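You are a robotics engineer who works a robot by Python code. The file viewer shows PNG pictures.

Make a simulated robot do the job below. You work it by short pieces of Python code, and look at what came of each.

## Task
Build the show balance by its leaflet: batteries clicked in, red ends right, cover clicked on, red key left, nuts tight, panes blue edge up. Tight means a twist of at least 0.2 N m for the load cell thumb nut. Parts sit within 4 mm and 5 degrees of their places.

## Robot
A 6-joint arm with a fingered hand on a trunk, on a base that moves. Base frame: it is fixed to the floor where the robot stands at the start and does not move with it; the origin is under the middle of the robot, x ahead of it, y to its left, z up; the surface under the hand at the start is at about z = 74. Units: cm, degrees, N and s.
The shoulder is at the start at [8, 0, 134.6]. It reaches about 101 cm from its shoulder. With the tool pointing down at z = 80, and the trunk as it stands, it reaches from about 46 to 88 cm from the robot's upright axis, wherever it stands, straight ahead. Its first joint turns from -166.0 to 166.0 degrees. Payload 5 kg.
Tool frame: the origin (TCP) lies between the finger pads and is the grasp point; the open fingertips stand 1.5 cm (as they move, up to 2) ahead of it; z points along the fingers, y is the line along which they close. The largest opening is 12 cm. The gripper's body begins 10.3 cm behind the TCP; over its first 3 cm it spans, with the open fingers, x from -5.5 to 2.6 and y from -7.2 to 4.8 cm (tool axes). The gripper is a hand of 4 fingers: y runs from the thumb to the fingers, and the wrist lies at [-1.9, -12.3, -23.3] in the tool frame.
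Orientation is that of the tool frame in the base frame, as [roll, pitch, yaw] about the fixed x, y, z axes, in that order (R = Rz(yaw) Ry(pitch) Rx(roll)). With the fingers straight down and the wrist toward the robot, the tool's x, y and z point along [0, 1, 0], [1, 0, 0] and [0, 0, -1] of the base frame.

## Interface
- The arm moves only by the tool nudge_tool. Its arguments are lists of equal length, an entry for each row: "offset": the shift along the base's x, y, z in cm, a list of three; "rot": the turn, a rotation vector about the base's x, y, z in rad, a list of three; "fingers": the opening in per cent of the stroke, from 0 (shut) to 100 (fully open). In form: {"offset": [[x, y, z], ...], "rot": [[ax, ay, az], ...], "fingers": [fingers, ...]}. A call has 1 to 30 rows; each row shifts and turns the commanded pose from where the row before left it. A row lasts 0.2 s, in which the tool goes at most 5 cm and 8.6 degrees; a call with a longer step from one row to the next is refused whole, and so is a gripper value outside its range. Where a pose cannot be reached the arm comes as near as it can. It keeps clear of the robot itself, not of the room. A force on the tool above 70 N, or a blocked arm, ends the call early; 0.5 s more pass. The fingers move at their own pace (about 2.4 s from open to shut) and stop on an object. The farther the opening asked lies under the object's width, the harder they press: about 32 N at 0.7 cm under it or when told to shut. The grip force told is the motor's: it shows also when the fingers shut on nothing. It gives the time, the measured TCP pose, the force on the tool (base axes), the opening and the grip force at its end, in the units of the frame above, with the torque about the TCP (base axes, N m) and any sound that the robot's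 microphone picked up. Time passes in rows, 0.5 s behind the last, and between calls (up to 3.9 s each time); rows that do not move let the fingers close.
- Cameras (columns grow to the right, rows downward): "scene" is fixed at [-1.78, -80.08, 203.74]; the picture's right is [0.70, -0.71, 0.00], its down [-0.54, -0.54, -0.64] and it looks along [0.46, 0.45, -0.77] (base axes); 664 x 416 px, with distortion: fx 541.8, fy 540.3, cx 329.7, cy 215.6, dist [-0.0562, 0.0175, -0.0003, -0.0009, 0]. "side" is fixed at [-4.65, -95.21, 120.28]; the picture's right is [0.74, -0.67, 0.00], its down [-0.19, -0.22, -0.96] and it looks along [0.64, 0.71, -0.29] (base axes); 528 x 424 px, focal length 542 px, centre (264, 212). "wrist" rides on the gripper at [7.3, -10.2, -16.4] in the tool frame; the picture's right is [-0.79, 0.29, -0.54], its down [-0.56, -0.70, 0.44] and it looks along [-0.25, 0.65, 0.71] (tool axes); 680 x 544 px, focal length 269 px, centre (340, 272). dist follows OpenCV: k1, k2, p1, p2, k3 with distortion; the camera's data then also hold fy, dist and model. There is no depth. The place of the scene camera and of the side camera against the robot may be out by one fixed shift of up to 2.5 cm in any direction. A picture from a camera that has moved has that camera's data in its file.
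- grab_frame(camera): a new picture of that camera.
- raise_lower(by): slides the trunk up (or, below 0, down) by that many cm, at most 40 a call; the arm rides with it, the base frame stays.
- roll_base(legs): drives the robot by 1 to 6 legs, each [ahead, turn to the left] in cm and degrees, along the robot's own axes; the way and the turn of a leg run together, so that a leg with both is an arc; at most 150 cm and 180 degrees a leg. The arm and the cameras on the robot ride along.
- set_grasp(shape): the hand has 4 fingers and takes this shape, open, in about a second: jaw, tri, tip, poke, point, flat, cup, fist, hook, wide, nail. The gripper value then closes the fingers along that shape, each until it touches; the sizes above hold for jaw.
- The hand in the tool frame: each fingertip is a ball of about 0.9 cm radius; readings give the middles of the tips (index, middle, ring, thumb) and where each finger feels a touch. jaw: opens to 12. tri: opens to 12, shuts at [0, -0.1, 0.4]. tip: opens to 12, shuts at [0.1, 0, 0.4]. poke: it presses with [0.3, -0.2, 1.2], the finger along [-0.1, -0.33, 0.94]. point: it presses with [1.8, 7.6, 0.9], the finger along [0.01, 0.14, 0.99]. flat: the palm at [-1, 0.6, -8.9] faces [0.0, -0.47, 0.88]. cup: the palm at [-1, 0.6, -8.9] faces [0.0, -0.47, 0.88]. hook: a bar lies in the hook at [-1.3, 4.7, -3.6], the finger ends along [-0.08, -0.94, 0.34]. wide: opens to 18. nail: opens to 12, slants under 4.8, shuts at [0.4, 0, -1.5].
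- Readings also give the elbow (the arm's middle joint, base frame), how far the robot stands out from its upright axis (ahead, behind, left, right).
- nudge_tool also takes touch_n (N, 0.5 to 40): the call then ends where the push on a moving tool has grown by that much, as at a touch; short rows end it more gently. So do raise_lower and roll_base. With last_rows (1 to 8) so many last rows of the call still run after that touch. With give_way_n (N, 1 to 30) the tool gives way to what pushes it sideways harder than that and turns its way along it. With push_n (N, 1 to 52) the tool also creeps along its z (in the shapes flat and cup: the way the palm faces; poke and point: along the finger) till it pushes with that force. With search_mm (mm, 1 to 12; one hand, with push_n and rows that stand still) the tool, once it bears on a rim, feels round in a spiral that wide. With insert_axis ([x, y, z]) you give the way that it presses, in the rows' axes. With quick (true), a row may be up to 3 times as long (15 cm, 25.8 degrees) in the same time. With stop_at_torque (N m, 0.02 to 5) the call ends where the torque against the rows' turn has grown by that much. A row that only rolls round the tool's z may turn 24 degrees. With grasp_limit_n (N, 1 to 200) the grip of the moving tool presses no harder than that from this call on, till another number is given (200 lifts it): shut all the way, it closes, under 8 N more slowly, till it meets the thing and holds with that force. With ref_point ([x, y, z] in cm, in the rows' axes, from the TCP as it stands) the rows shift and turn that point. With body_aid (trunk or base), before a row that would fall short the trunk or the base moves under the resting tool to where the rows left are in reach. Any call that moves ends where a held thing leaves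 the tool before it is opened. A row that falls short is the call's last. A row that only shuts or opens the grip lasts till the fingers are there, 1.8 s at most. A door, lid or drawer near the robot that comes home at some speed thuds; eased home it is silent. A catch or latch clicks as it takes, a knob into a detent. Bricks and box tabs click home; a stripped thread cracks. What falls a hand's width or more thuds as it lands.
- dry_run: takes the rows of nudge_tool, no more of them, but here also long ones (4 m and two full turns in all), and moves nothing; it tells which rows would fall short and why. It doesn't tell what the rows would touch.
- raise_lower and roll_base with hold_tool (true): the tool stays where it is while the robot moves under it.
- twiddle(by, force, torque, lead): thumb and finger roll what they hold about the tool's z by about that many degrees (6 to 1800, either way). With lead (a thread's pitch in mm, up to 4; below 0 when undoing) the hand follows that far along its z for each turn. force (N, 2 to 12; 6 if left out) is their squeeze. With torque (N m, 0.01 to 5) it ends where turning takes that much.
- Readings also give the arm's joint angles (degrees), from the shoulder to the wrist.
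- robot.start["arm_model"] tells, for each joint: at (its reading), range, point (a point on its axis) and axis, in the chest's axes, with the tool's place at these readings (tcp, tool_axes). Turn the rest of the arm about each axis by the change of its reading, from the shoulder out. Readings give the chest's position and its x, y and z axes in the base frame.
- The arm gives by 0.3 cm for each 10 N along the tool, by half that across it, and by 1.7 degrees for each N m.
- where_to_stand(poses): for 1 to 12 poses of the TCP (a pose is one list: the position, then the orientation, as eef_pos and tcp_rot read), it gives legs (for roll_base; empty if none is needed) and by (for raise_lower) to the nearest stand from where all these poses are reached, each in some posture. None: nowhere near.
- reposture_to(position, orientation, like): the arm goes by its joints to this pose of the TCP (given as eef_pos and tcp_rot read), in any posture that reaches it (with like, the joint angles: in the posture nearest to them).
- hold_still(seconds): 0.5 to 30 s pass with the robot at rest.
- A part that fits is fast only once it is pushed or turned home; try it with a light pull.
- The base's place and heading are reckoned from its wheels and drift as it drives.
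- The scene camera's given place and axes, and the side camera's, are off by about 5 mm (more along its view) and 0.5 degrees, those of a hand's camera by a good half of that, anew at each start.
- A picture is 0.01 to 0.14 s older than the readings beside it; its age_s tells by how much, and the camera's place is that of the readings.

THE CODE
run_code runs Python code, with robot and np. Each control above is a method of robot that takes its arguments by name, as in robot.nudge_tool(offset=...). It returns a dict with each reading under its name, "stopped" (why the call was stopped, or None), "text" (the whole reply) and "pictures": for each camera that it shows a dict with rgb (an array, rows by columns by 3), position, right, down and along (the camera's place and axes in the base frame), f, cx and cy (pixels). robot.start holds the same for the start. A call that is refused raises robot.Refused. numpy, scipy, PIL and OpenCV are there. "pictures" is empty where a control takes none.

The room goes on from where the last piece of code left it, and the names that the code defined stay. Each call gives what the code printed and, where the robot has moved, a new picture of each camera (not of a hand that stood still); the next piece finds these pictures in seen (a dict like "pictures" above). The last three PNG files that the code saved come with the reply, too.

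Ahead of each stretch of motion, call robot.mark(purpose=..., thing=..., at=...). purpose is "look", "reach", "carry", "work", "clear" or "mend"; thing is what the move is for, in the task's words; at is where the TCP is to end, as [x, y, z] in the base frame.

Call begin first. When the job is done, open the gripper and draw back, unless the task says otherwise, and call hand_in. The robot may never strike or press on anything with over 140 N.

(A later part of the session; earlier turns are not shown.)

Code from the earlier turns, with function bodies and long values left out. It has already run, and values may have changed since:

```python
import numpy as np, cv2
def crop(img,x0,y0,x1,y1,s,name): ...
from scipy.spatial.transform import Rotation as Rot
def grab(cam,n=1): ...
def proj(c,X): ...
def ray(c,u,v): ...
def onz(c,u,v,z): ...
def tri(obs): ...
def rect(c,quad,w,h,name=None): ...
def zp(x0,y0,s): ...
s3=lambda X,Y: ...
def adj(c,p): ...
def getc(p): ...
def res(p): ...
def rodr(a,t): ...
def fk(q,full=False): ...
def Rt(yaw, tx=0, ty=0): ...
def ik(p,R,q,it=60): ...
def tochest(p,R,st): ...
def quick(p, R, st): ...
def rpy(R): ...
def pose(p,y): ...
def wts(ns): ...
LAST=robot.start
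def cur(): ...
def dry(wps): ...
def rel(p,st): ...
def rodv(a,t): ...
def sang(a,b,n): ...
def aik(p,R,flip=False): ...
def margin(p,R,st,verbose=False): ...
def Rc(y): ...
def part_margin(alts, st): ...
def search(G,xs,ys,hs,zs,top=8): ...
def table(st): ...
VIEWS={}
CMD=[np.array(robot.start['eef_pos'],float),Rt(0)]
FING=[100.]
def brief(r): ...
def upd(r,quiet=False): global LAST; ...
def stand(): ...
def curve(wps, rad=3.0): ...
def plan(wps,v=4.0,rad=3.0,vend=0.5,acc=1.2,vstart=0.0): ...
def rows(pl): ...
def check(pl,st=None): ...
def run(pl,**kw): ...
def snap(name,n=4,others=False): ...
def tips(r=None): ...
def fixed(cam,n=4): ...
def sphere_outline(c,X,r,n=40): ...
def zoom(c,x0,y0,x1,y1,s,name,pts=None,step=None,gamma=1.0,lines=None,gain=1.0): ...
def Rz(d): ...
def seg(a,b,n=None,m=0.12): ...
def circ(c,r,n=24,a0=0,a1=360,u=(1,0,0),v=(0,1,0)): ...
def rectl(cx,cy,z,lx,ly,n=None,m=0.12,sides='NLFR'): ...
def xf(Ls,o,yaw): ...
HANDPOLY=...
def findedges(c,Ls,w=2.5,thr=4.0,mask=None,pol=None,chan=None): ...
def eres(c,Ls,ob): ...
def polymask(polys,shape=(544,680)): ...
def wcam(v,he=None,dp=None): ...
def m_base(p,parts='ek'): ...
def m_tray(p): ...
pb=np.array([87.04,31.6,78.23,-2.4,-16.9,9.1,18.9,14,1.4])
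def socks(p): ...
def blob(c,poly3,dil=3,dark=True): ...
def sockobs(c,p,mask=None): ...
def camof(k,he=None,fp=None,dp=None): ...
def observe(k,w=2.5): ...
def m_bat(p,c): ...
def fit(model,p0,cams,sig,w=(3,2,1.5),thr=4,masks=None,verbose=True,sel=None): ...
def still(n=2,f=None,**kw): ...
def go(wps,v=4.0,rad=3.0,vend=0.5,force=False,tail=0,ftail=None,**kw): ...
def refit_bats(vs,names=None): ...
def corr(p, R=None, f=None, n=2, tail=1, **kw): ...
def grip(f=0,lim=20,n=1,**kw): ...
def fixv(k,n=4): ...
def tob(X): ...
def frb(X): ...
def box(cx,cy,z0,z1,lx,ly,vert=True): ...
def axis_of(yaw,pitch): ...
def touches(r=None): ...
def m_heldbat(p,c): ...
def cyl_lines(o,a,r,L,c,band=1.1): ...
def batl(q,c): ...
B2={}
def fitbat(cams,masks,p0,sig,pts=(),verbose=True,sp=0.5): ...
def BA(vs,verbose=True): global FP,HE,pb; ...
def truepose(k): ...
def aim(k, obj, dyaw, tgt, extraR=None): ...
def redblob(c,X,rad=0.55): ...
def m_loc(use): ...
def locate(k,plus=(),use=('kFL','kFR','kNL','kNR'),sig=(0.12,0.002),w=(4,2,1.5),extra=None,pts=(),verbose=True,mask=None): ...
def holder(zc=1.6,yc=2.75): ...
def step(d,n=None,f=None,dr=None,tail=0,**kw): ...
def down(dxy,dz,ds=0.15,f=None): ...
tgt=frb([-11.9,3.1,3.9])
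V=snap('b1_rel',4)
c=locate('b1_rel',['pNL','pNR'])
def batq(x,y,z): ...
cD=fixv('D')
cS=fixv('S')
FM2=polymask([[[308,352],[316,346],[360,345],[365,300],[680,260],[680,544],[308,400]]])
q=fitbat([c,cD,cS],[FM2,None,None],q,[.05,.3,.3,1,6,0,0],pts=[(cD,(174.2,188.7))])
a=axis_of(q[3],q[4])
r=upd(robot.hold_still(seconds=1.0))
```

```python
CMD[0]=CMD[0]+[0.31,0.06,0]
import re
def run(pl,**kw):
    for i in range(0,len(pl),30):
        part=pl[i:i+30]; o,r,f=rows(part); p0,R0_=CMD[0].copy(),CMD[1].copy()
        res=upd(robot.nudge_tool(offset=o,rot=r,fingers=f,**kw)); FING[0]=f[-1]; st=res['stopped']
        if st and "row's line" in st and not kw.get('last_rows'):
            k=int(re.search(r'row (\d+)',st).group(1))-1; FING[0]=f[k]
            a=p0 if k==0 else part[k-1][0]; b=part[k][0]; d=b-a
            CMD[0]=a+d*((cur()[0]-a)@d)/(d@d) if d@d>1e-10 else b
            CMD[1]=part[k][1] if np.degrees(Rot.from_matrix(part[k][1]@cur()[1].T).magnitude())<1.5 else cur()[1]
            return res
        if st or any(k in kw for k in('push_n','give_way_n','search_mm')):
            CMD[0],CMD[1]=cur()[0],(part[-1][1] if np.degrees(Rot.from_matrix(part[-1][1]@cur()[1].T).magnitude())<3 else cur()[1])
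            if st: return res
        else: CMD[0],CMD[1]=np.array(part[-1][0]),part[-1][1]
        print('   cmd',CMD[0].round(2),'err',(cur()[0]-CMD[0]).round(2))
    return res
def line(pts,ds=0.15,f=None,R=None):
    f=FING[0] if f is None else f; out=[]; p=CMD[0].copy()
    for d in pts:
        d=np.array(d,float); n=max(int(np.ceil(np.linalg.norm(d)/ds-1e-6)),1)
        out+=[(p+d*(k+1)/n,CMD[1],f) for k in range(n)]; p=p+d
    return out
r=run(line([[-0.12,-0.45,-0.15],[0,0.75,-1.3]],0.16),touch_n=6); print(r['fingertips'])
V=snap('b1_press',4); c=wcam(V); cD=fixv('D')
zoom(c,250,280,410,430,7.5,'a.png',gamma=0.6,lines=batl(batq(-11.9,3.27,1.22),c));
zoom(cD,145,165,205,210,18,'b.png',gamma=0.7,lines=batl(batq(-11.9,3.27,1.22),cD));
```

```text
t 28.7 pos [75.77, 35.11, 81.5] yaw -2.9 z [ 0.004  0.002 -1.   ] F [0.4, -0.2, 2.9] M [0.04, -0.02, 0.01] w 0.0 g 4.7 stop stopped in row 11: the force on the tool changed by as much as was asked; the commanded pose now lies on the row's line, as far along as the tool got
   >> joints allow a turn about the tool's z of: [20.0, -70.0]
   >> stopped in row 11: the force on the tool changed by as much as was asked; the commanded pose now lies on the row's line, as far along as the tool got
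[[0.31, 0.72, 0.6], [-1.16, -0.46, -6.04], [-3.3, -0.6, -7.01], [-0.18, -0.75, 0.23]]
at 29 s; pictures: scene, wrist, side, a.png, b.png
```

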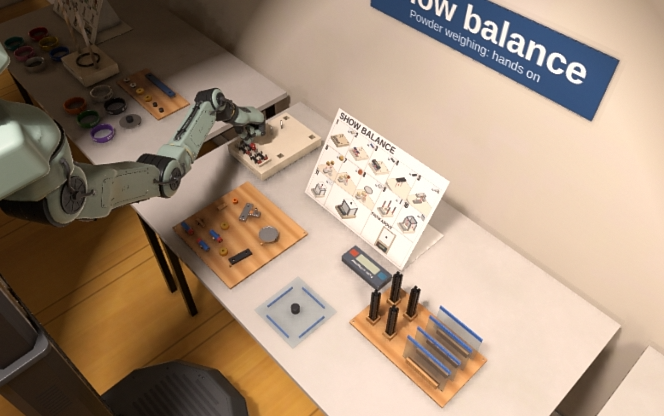

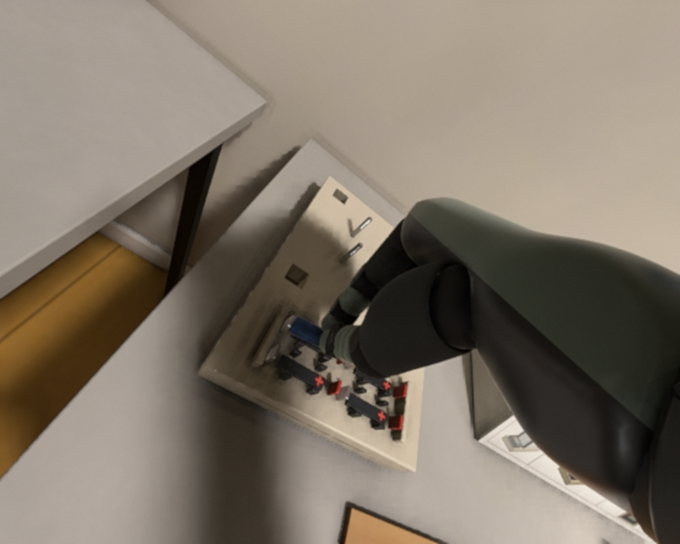

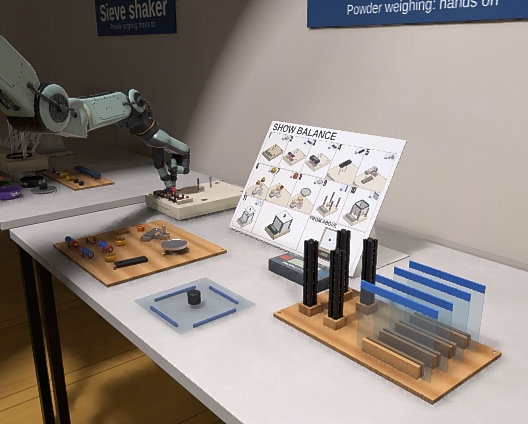

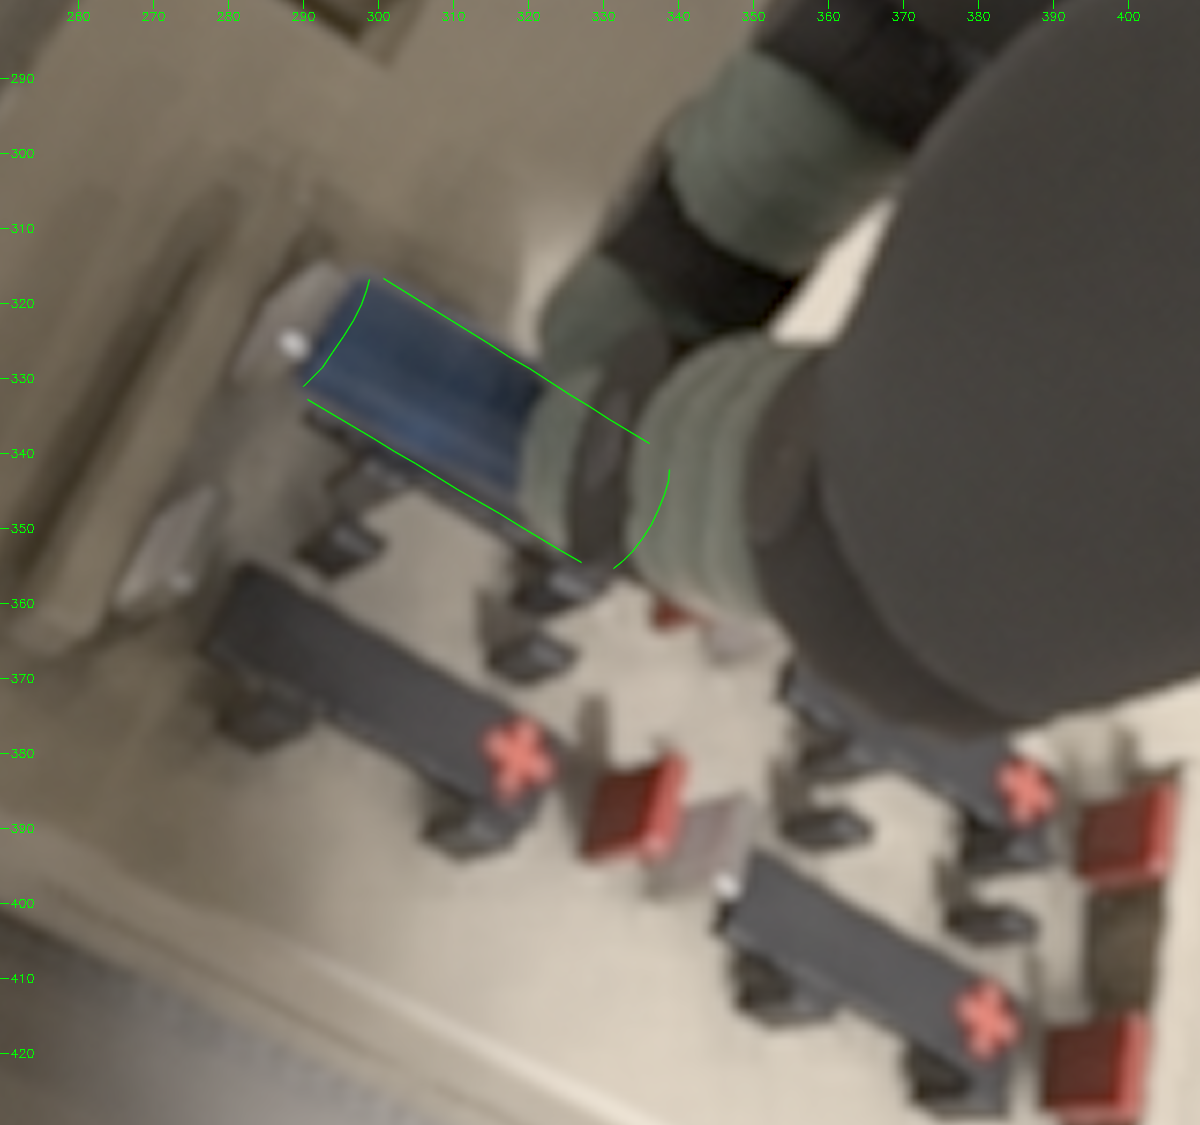

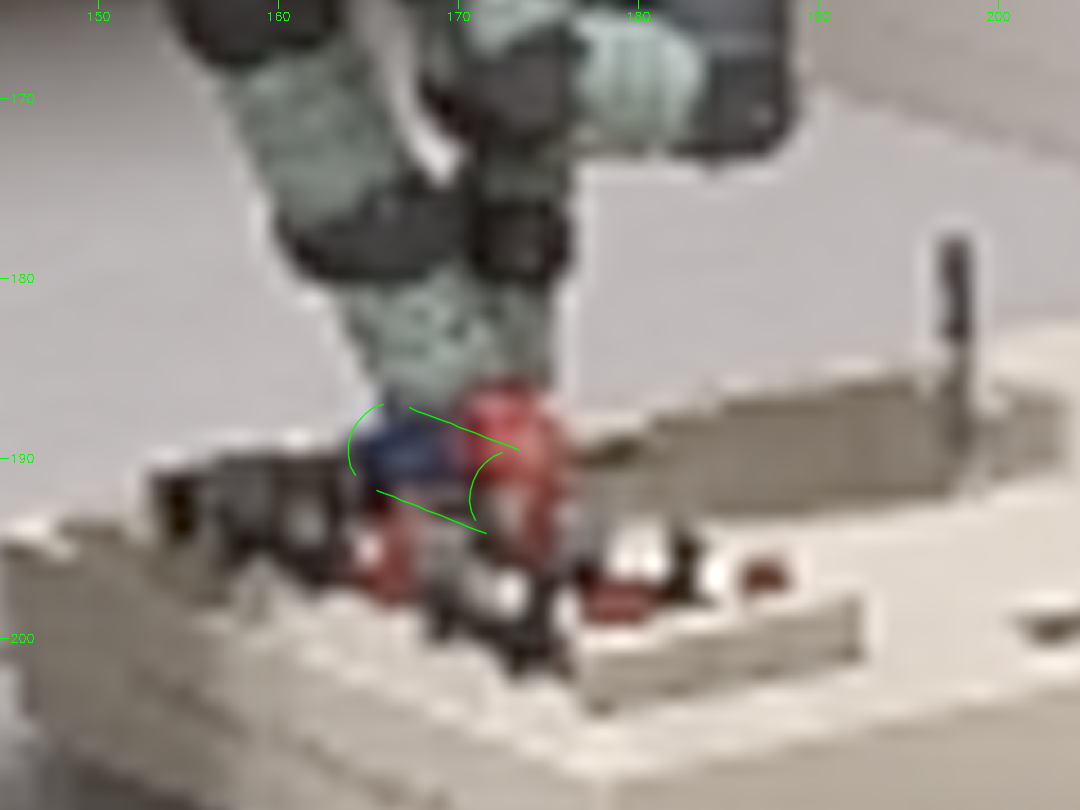

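```python
print(LAST['text'])
V['mask']=polymask([HANDPOLY,[[283,330],[295,312],[352,330],[340,360]]])
c=locate('b1_press',['pNL','pNR','pFR']); cS=fixv('S')
FM3=polymask([[[316,322],[330,300],[365,300],[680,260],[680,544],[316,400]]])
q=batq(-11.9,3.5,1.7); q[4]=16
q=fitbat([c,cD,cS],[FM3,None,None],q,[.05,.3,.3,1,6,0,0],pts=[(cD,(173.3,188.3))])
a=axis_of(q[3],q[4]); print(tob(q[:3]).round(2),'left end',tob(q[:3]-2.4*a).round(2),'red end',tob(q[:3]+2.4*a).round(2),'tcp',tob(truepose('b1_press')[0]).round(2))
zoom(c,260,300,360,380,11,'a.png',gamma=0.6,lines=batl(q,c)+holder());
zoom(cD,155,178,195,205,28,'b.png',gamma=0.7,lines=batl(q,cD)+[frb(L) for L in box(-11.9,0.44,0,1.6,1,0.2)]);
zoom(cS,232,128,268,160,30,'c.png',gamma=0.7,lines=batl(q,cS)+[frb(L) for L in box(-11.9,0.44,0,1.6,1,0.2)]);
```

```text
time_s: 28.7
eef_pos: [75.77, 35.11, 81.5]
tcp_rot: [179.8, -0.1, 87.1]
force: [0.4, -0.2, 2.9]
moment: [0.04, -0.02, 0.01]
grip_width: 0.0
grasp_force: 4.7
shape: tip
fingertips: [[0.31, 0.72, 0.6], [-1.16, -0.46, -6.04], [-3.3, -0.6, -7.01], [-0.18, -0.75, 0.23]]
joint angles: [-31.2, 43.4, 0.0, 48.3, -22.6, -61.5, 39.7]
elbow: [34.15, 15.94, 107.65]
joints allow a turn about the tool's z of: [20.0, -70.0]
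trunk travel left (down, up): [-62.5, 21.5]
robot x, y, heading: [-0.17, 0.06, 0.0]
stands out: [80.9, 29.6, 44.7, 33.8]
chest position: [-0.16, -0.06, 134.52]
chest axes: [[1.0, 0.0002, 0.0006], [-0.0002, 1.0, 0.0001], [-0.0006, -0.0001, 1.0]]
stopped in row 11: the force on the tool changed by as much as was asked; the commanded pose now lies on the row's line, as far along as the tool got
loc b1_press [ 0.011 -0.115 -0.022] [-0.03 -0.19  0.01] sd [0.01  0.016 0.028] n 90 med 0.21 [array([-0.3, -0. ]), array([-0. ,  0.1]), array([ 0.1, -0.1])]
bat [75.674 35.209 79.722 -3.478 14.632  0.715  0.93 ] sd [0.02 0.02 0.03 0.76 1.12 0.   0.  ] [22, 41, 20] [0.28, 0.27, 0.6] [array([1.1, 0.5])]
[-11.88   3.24   1.72] left end [-11.86   5.57   1.11] red end [-11.91   0.92   2.33] tcp [-11.77   3.04   3.48]
at 29 s; pictures: a.png, b.png, c.png
```

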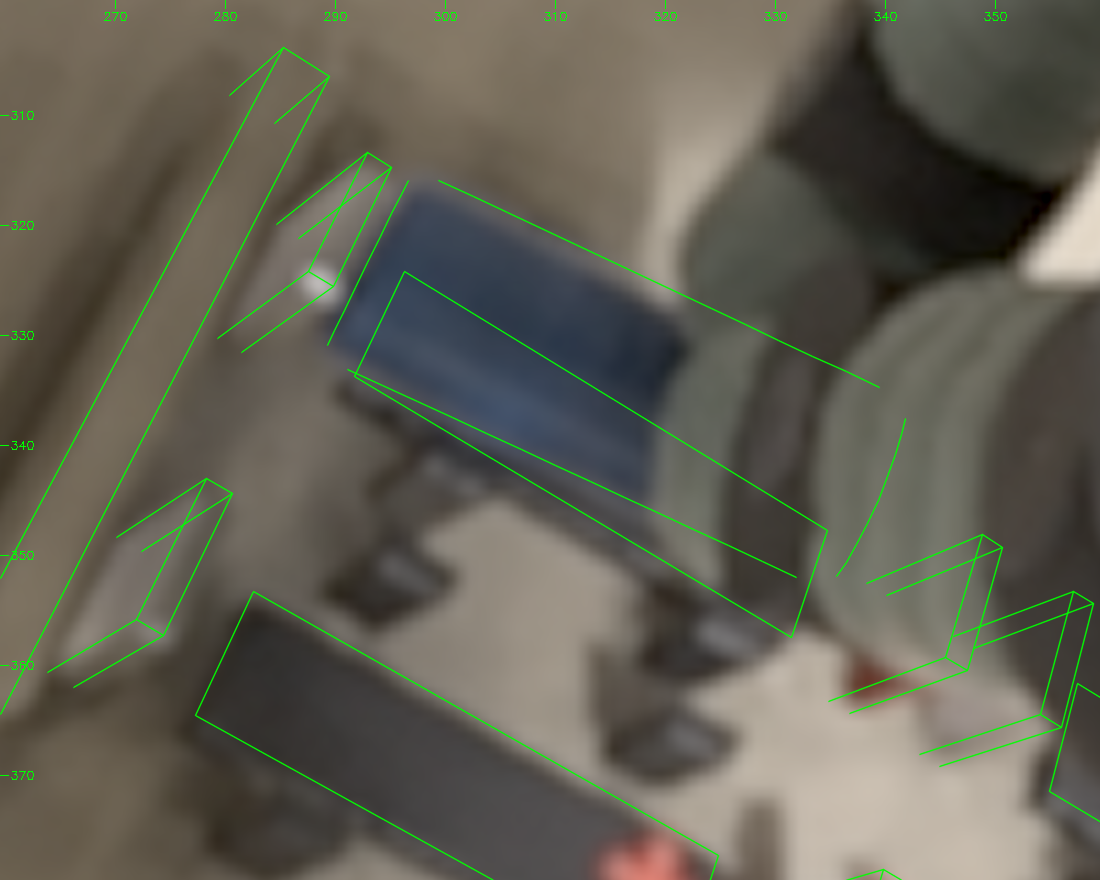

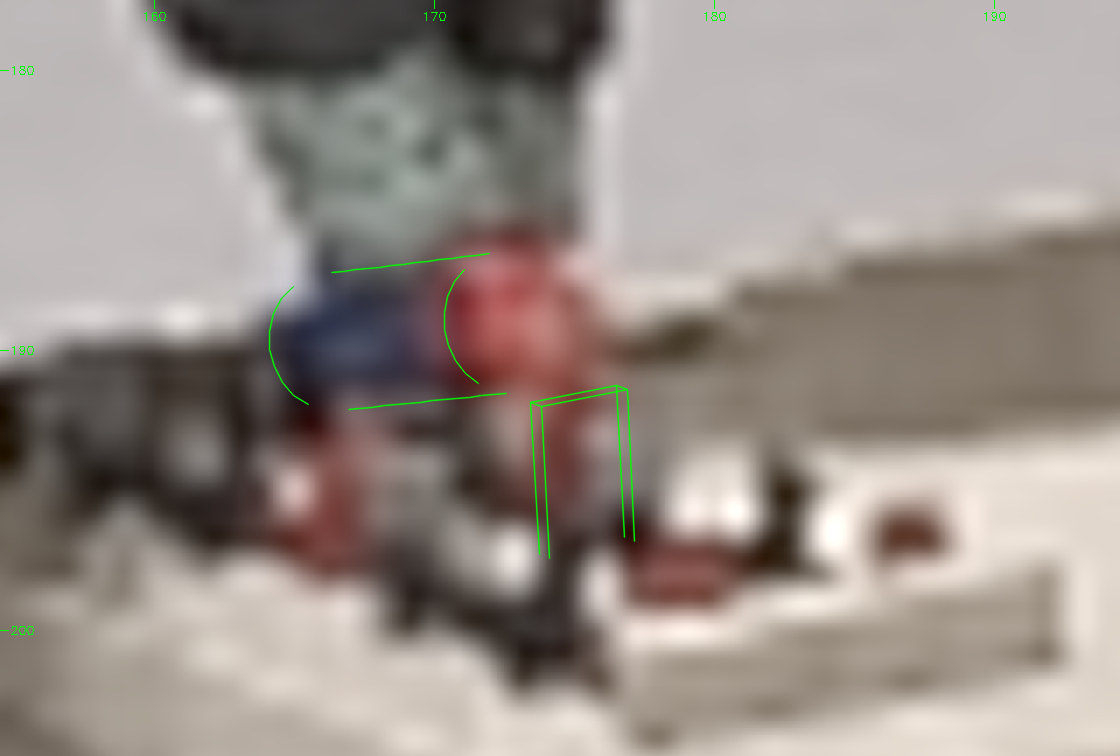

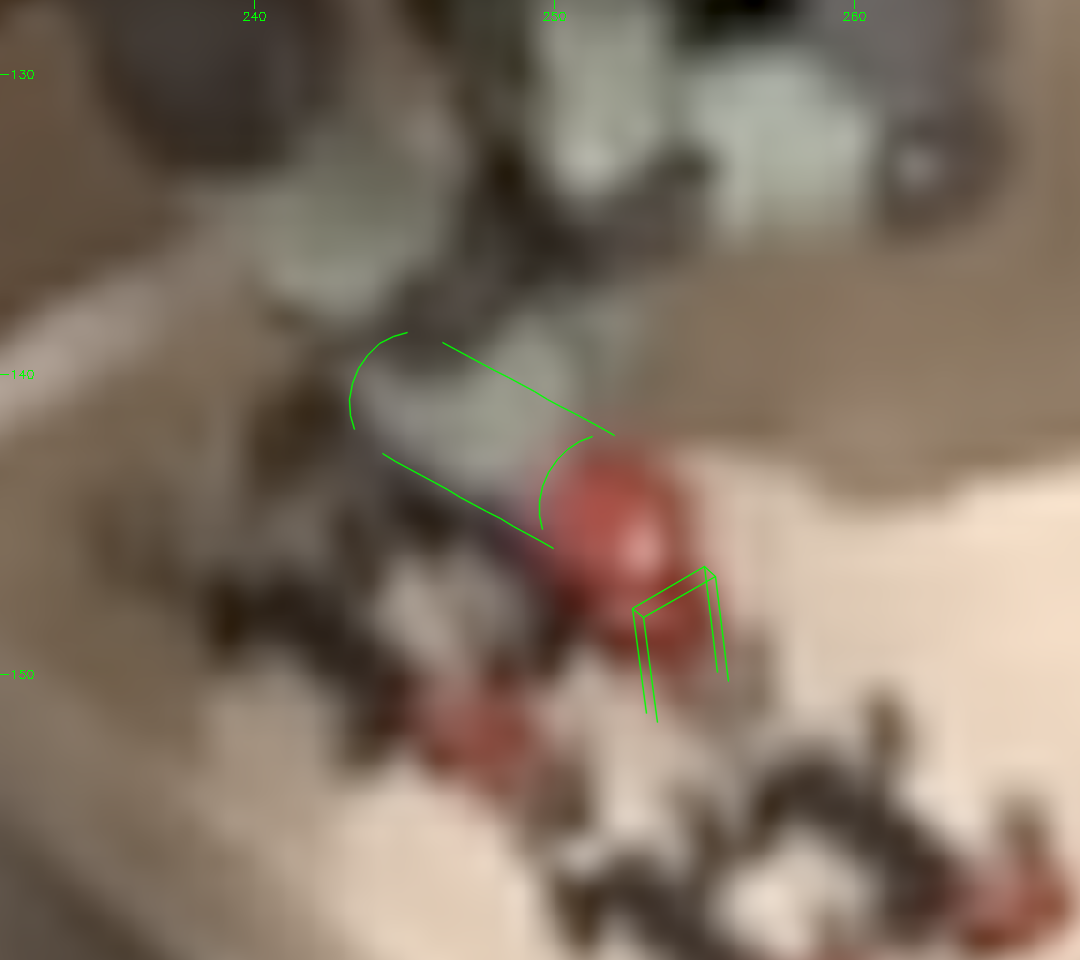

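```python
r=run(line([[-0.1,-0.1,-1.4]],0.14,f=0),touch_n=14); print(r['fingertips'])
V=snap('b1_press2',4); c=wcam(V); cD=fixv('D')
zoom(c,250,280,410,430,7.5,'a.png',gamma=0.6,lines=batl(batq(-11.9,3.27,1.22),c));
zoom(cD,145,165,205,210,18,'b.png',gamma=0.7,lines=batl(batq(-11.9,3.27,1.22),cD));
```

```text
t 31.1 pos [75.78, 35.14, 81.51] yaw -2.8 z [ 0.007  0.003 -1.   ] F [-0.8, 1.1, 4.1] M [0.06, 0.04, 0.0] w 0.0 g 4.9 stop stopped in row 10: the force on the tool changed by as much as was asked; the commanded pose now lies on the row's line, as far along as the tool got
   >> joints allow a turn about the tool's z of: [20.0, -70.0]
   >> stopped in row 10: the force on the tool changed by as much as was asked; the commanded pose now lies on the row's line, as far along as the tool got
[[0.31, 0.72, 0.6], [-1.17, -0.41, -5.94], [-3.33, -0.83, -6.9], [-0.16, -0.76, 0.37]]
at 31 s; pictures: scene, wrist, side, a.png, b.png
```

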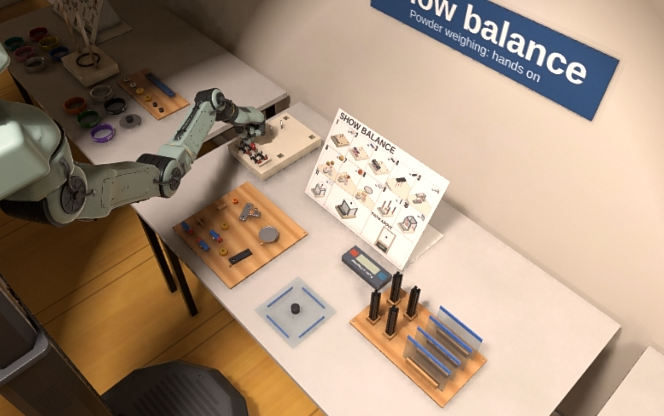

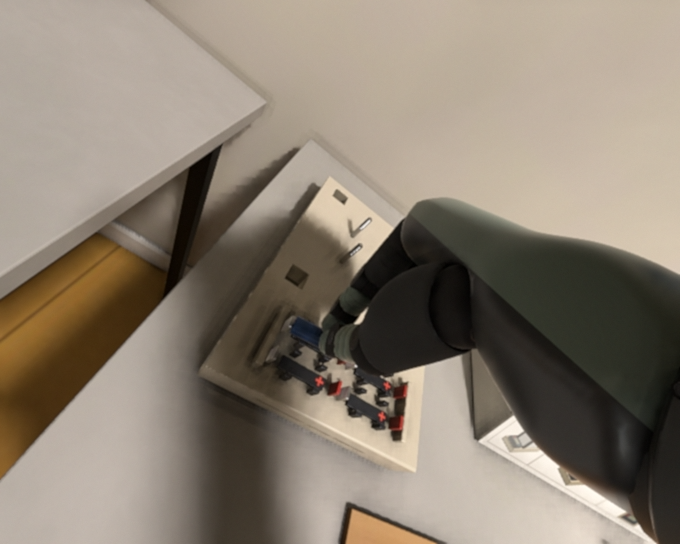

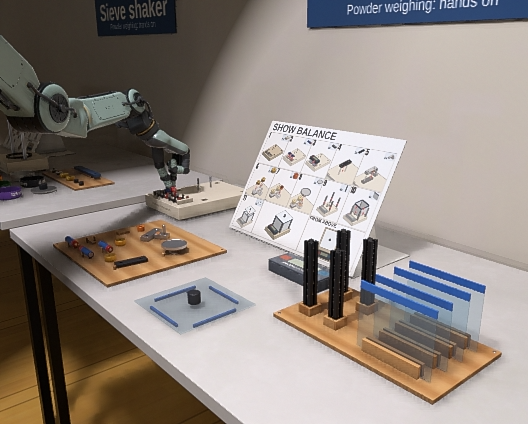

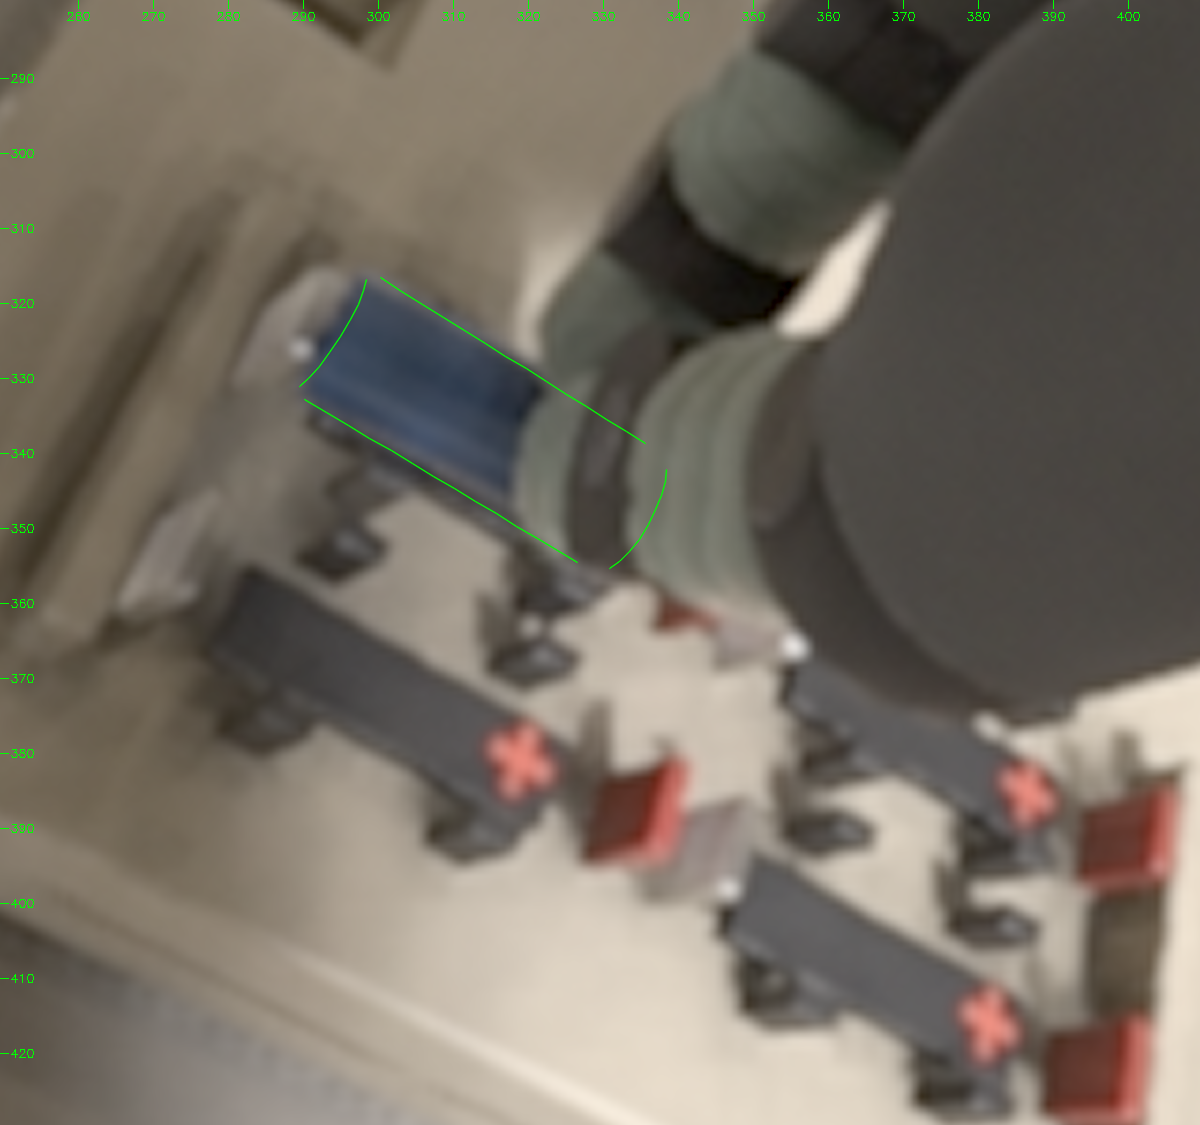

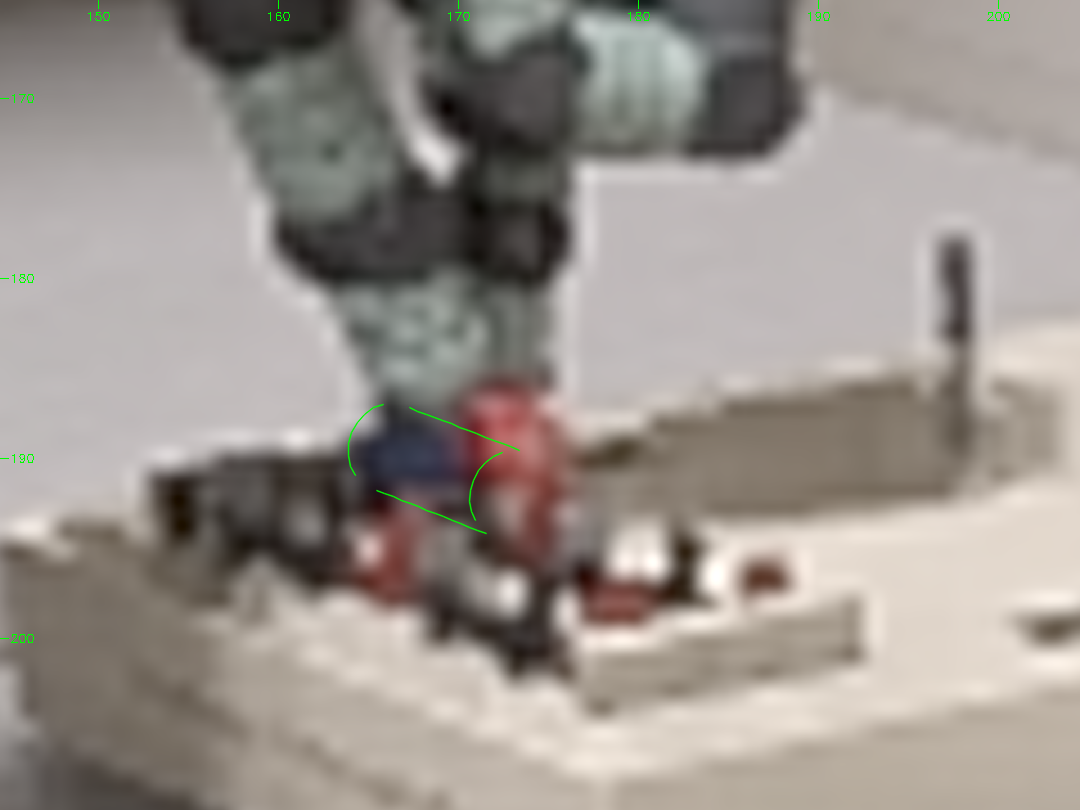

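```python
V['mask']=VIEWS['b1_press']['mask']
c=locate('b1_press2',['pNL','pNR','pFR'])
cw0,ch,cl,co=camof('w0'),camof('b1_hover'),camof('b1_low'),camof('b1_over')
for a0,a1 in[((251.3,218.6),(305.6,106.5)),((263.2,227.9),(318.7,118)),((282.4,242.2),(339.7,136.8)),((293,250.5),(352,147.7))]:
    X,e=tri([(cw0,*a0),(ch,*a1)]); print('clip top',tob(X).round(2),e)
def holder2():
    Ls=holder()
    for x in(-11.9,-14.5):
        for y in(3.19,-3.19):
            for a in(1,-1):
                for b in(1,-1): Ls+=[frb(L) for L in box(x+a*0.95,y+b*1.2,0,1.3,0.3,0.5)]
    return Ls
zoom(c,320,365,410,435,14,'a.png',gamma=0.6,lines=holder2());
zoom(c,320,365,410,435,14,'b.png',gamma=0.6);
zoom(cl,260,350,350,425,14,'c.png',gamma=0.55,lines=[circ(B2['b2'][:3]+[0.26,-0.09,0]+axis_of(-2.3,0)*s_,0.72,20,-90,90,np.array([-0.37,0,0.93]),np.array([0.93,0,0.37])) for s_ in(-2.4,1.47,2.55)]);
```

```text
loc b1_press2 [ 0.024 -0.067 -0.061] [-0.   -0.28 -0.03] sd [0.01  0.017 0.028] n 88 med 0.24 [array([-0.2, -0.1]), array([0. , 0.1]), array([ 0.1, -0.1])]
clip top [-11.04   4.43   1.16] [array([0.2, 0.1]), array([-0.2, -0.1])]
clip top [-11.17   2.     1.24] [array([-0., -0.]), array([-0.,  0.])]
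clip top [-11.08  -1.99   1.17] [array([-0.1, -0.1]), array([0.1, 0.1])]
clip top [-11.17  -4.36   1.21] [array([0.1, 0.1]), array([-0.2, -0.1])]
at 31 s; pictures: a.png, b.png, c.png
```

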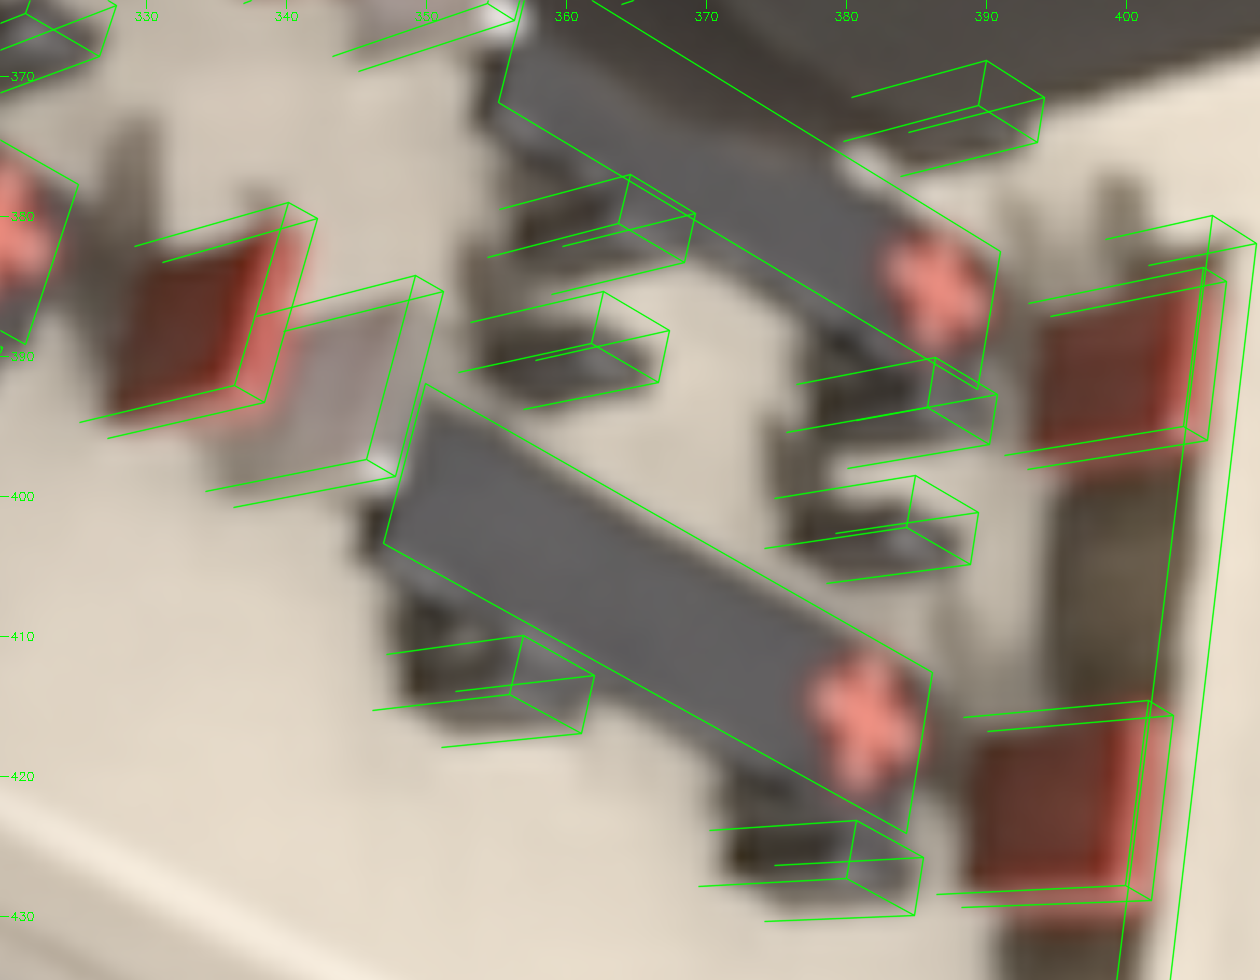

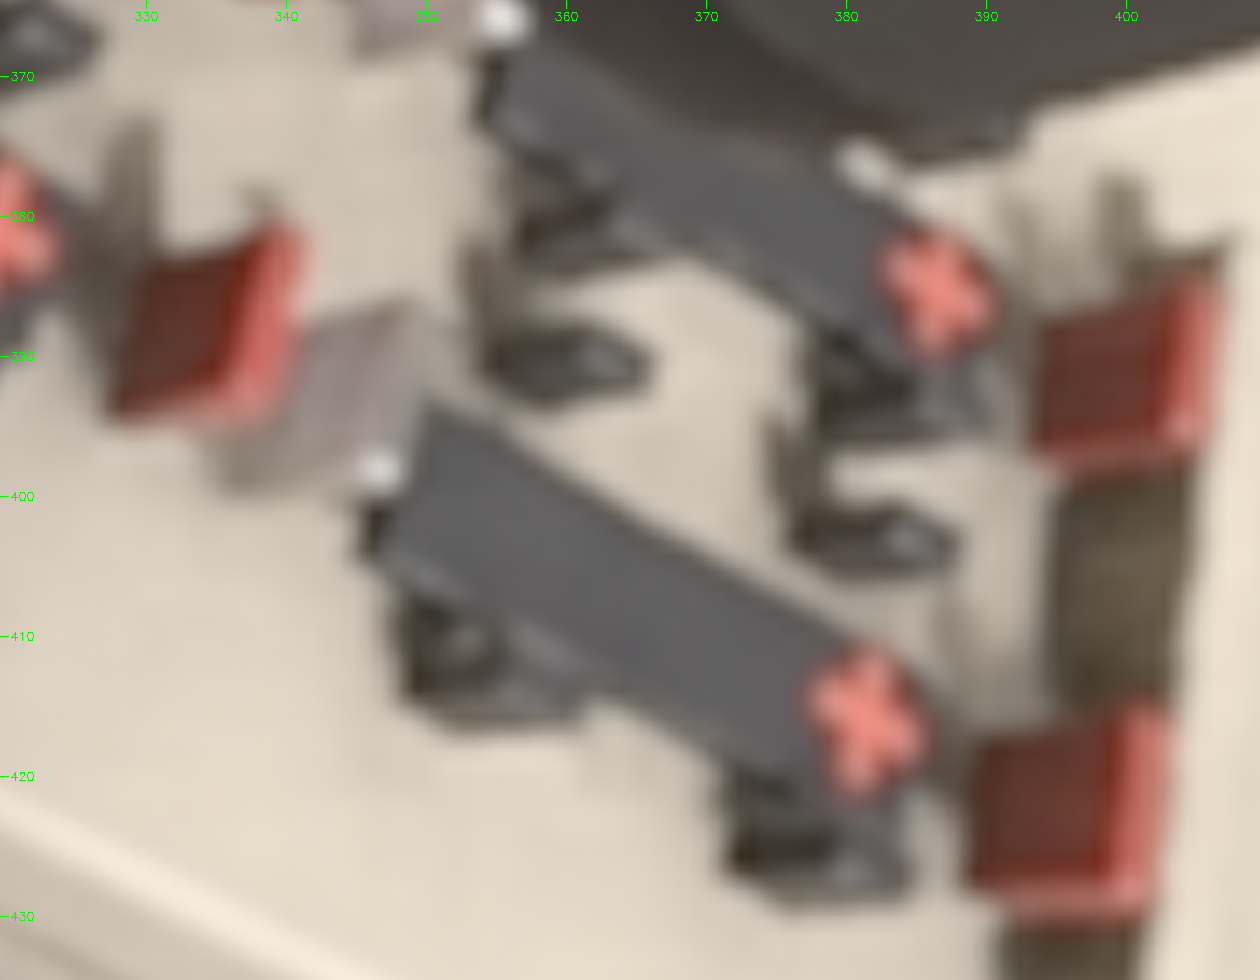

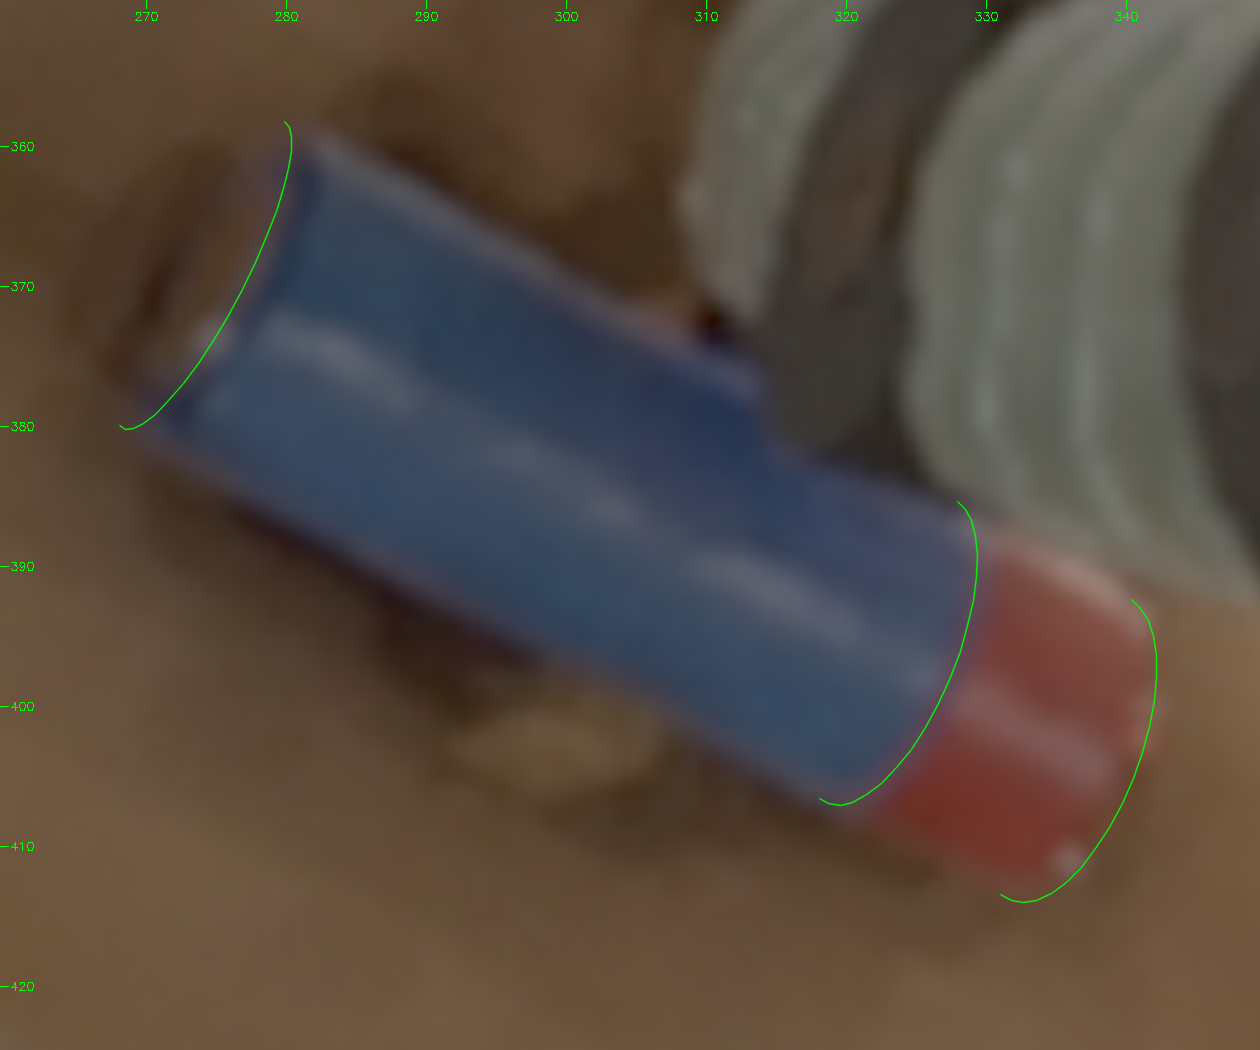

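```python
robot.mark(purpose='mend',thing='first battery',at=[75.7,35.6,81.3])
r=run(line([[0.02,0.7,-0.1]],0.12,f=0),touch_n=6); print(r['fingertips'])
V=snap('tmp',4); c=wcam(V); cD=fixv('D')
zoom(c,250,280,410,430,7.5,'a.png',gamma=0.6,lines=batl(batq(-11.9,3.27,1.22),c));
zoom(cD,145,165,205,210,18,'b.png',gamma=0.7,lines=batl(batq(-11.9,3.27,1.22),cD));
```

```text
t 32.8 pos [75.77, 35.42, 81.35] yaw -3.0 z [ 0.007 -0.002 -1.   ] F [-1.5, -2.3, 5.2] M [-0.02, 0.06, -0.01] w 0.0 g 4.7 stop None
   >> touch: [-, -, -, [-0.24, -0.19, 0.9]]
   >> joints allow a turn about the tool's z of: [20.0, -60.0]
   cmd [75.87 35.6  81.42] err [-0.1  -0.18 -0.07]
[[0.46, 0.67, 0.6], [-1.25, -0.41, -5.77], [-3.24, -0.77, -6.86], [-0.19, -0.79, 0.42]]
at 33 s; pictures: scene, wrist, side, a.png, b.png
```

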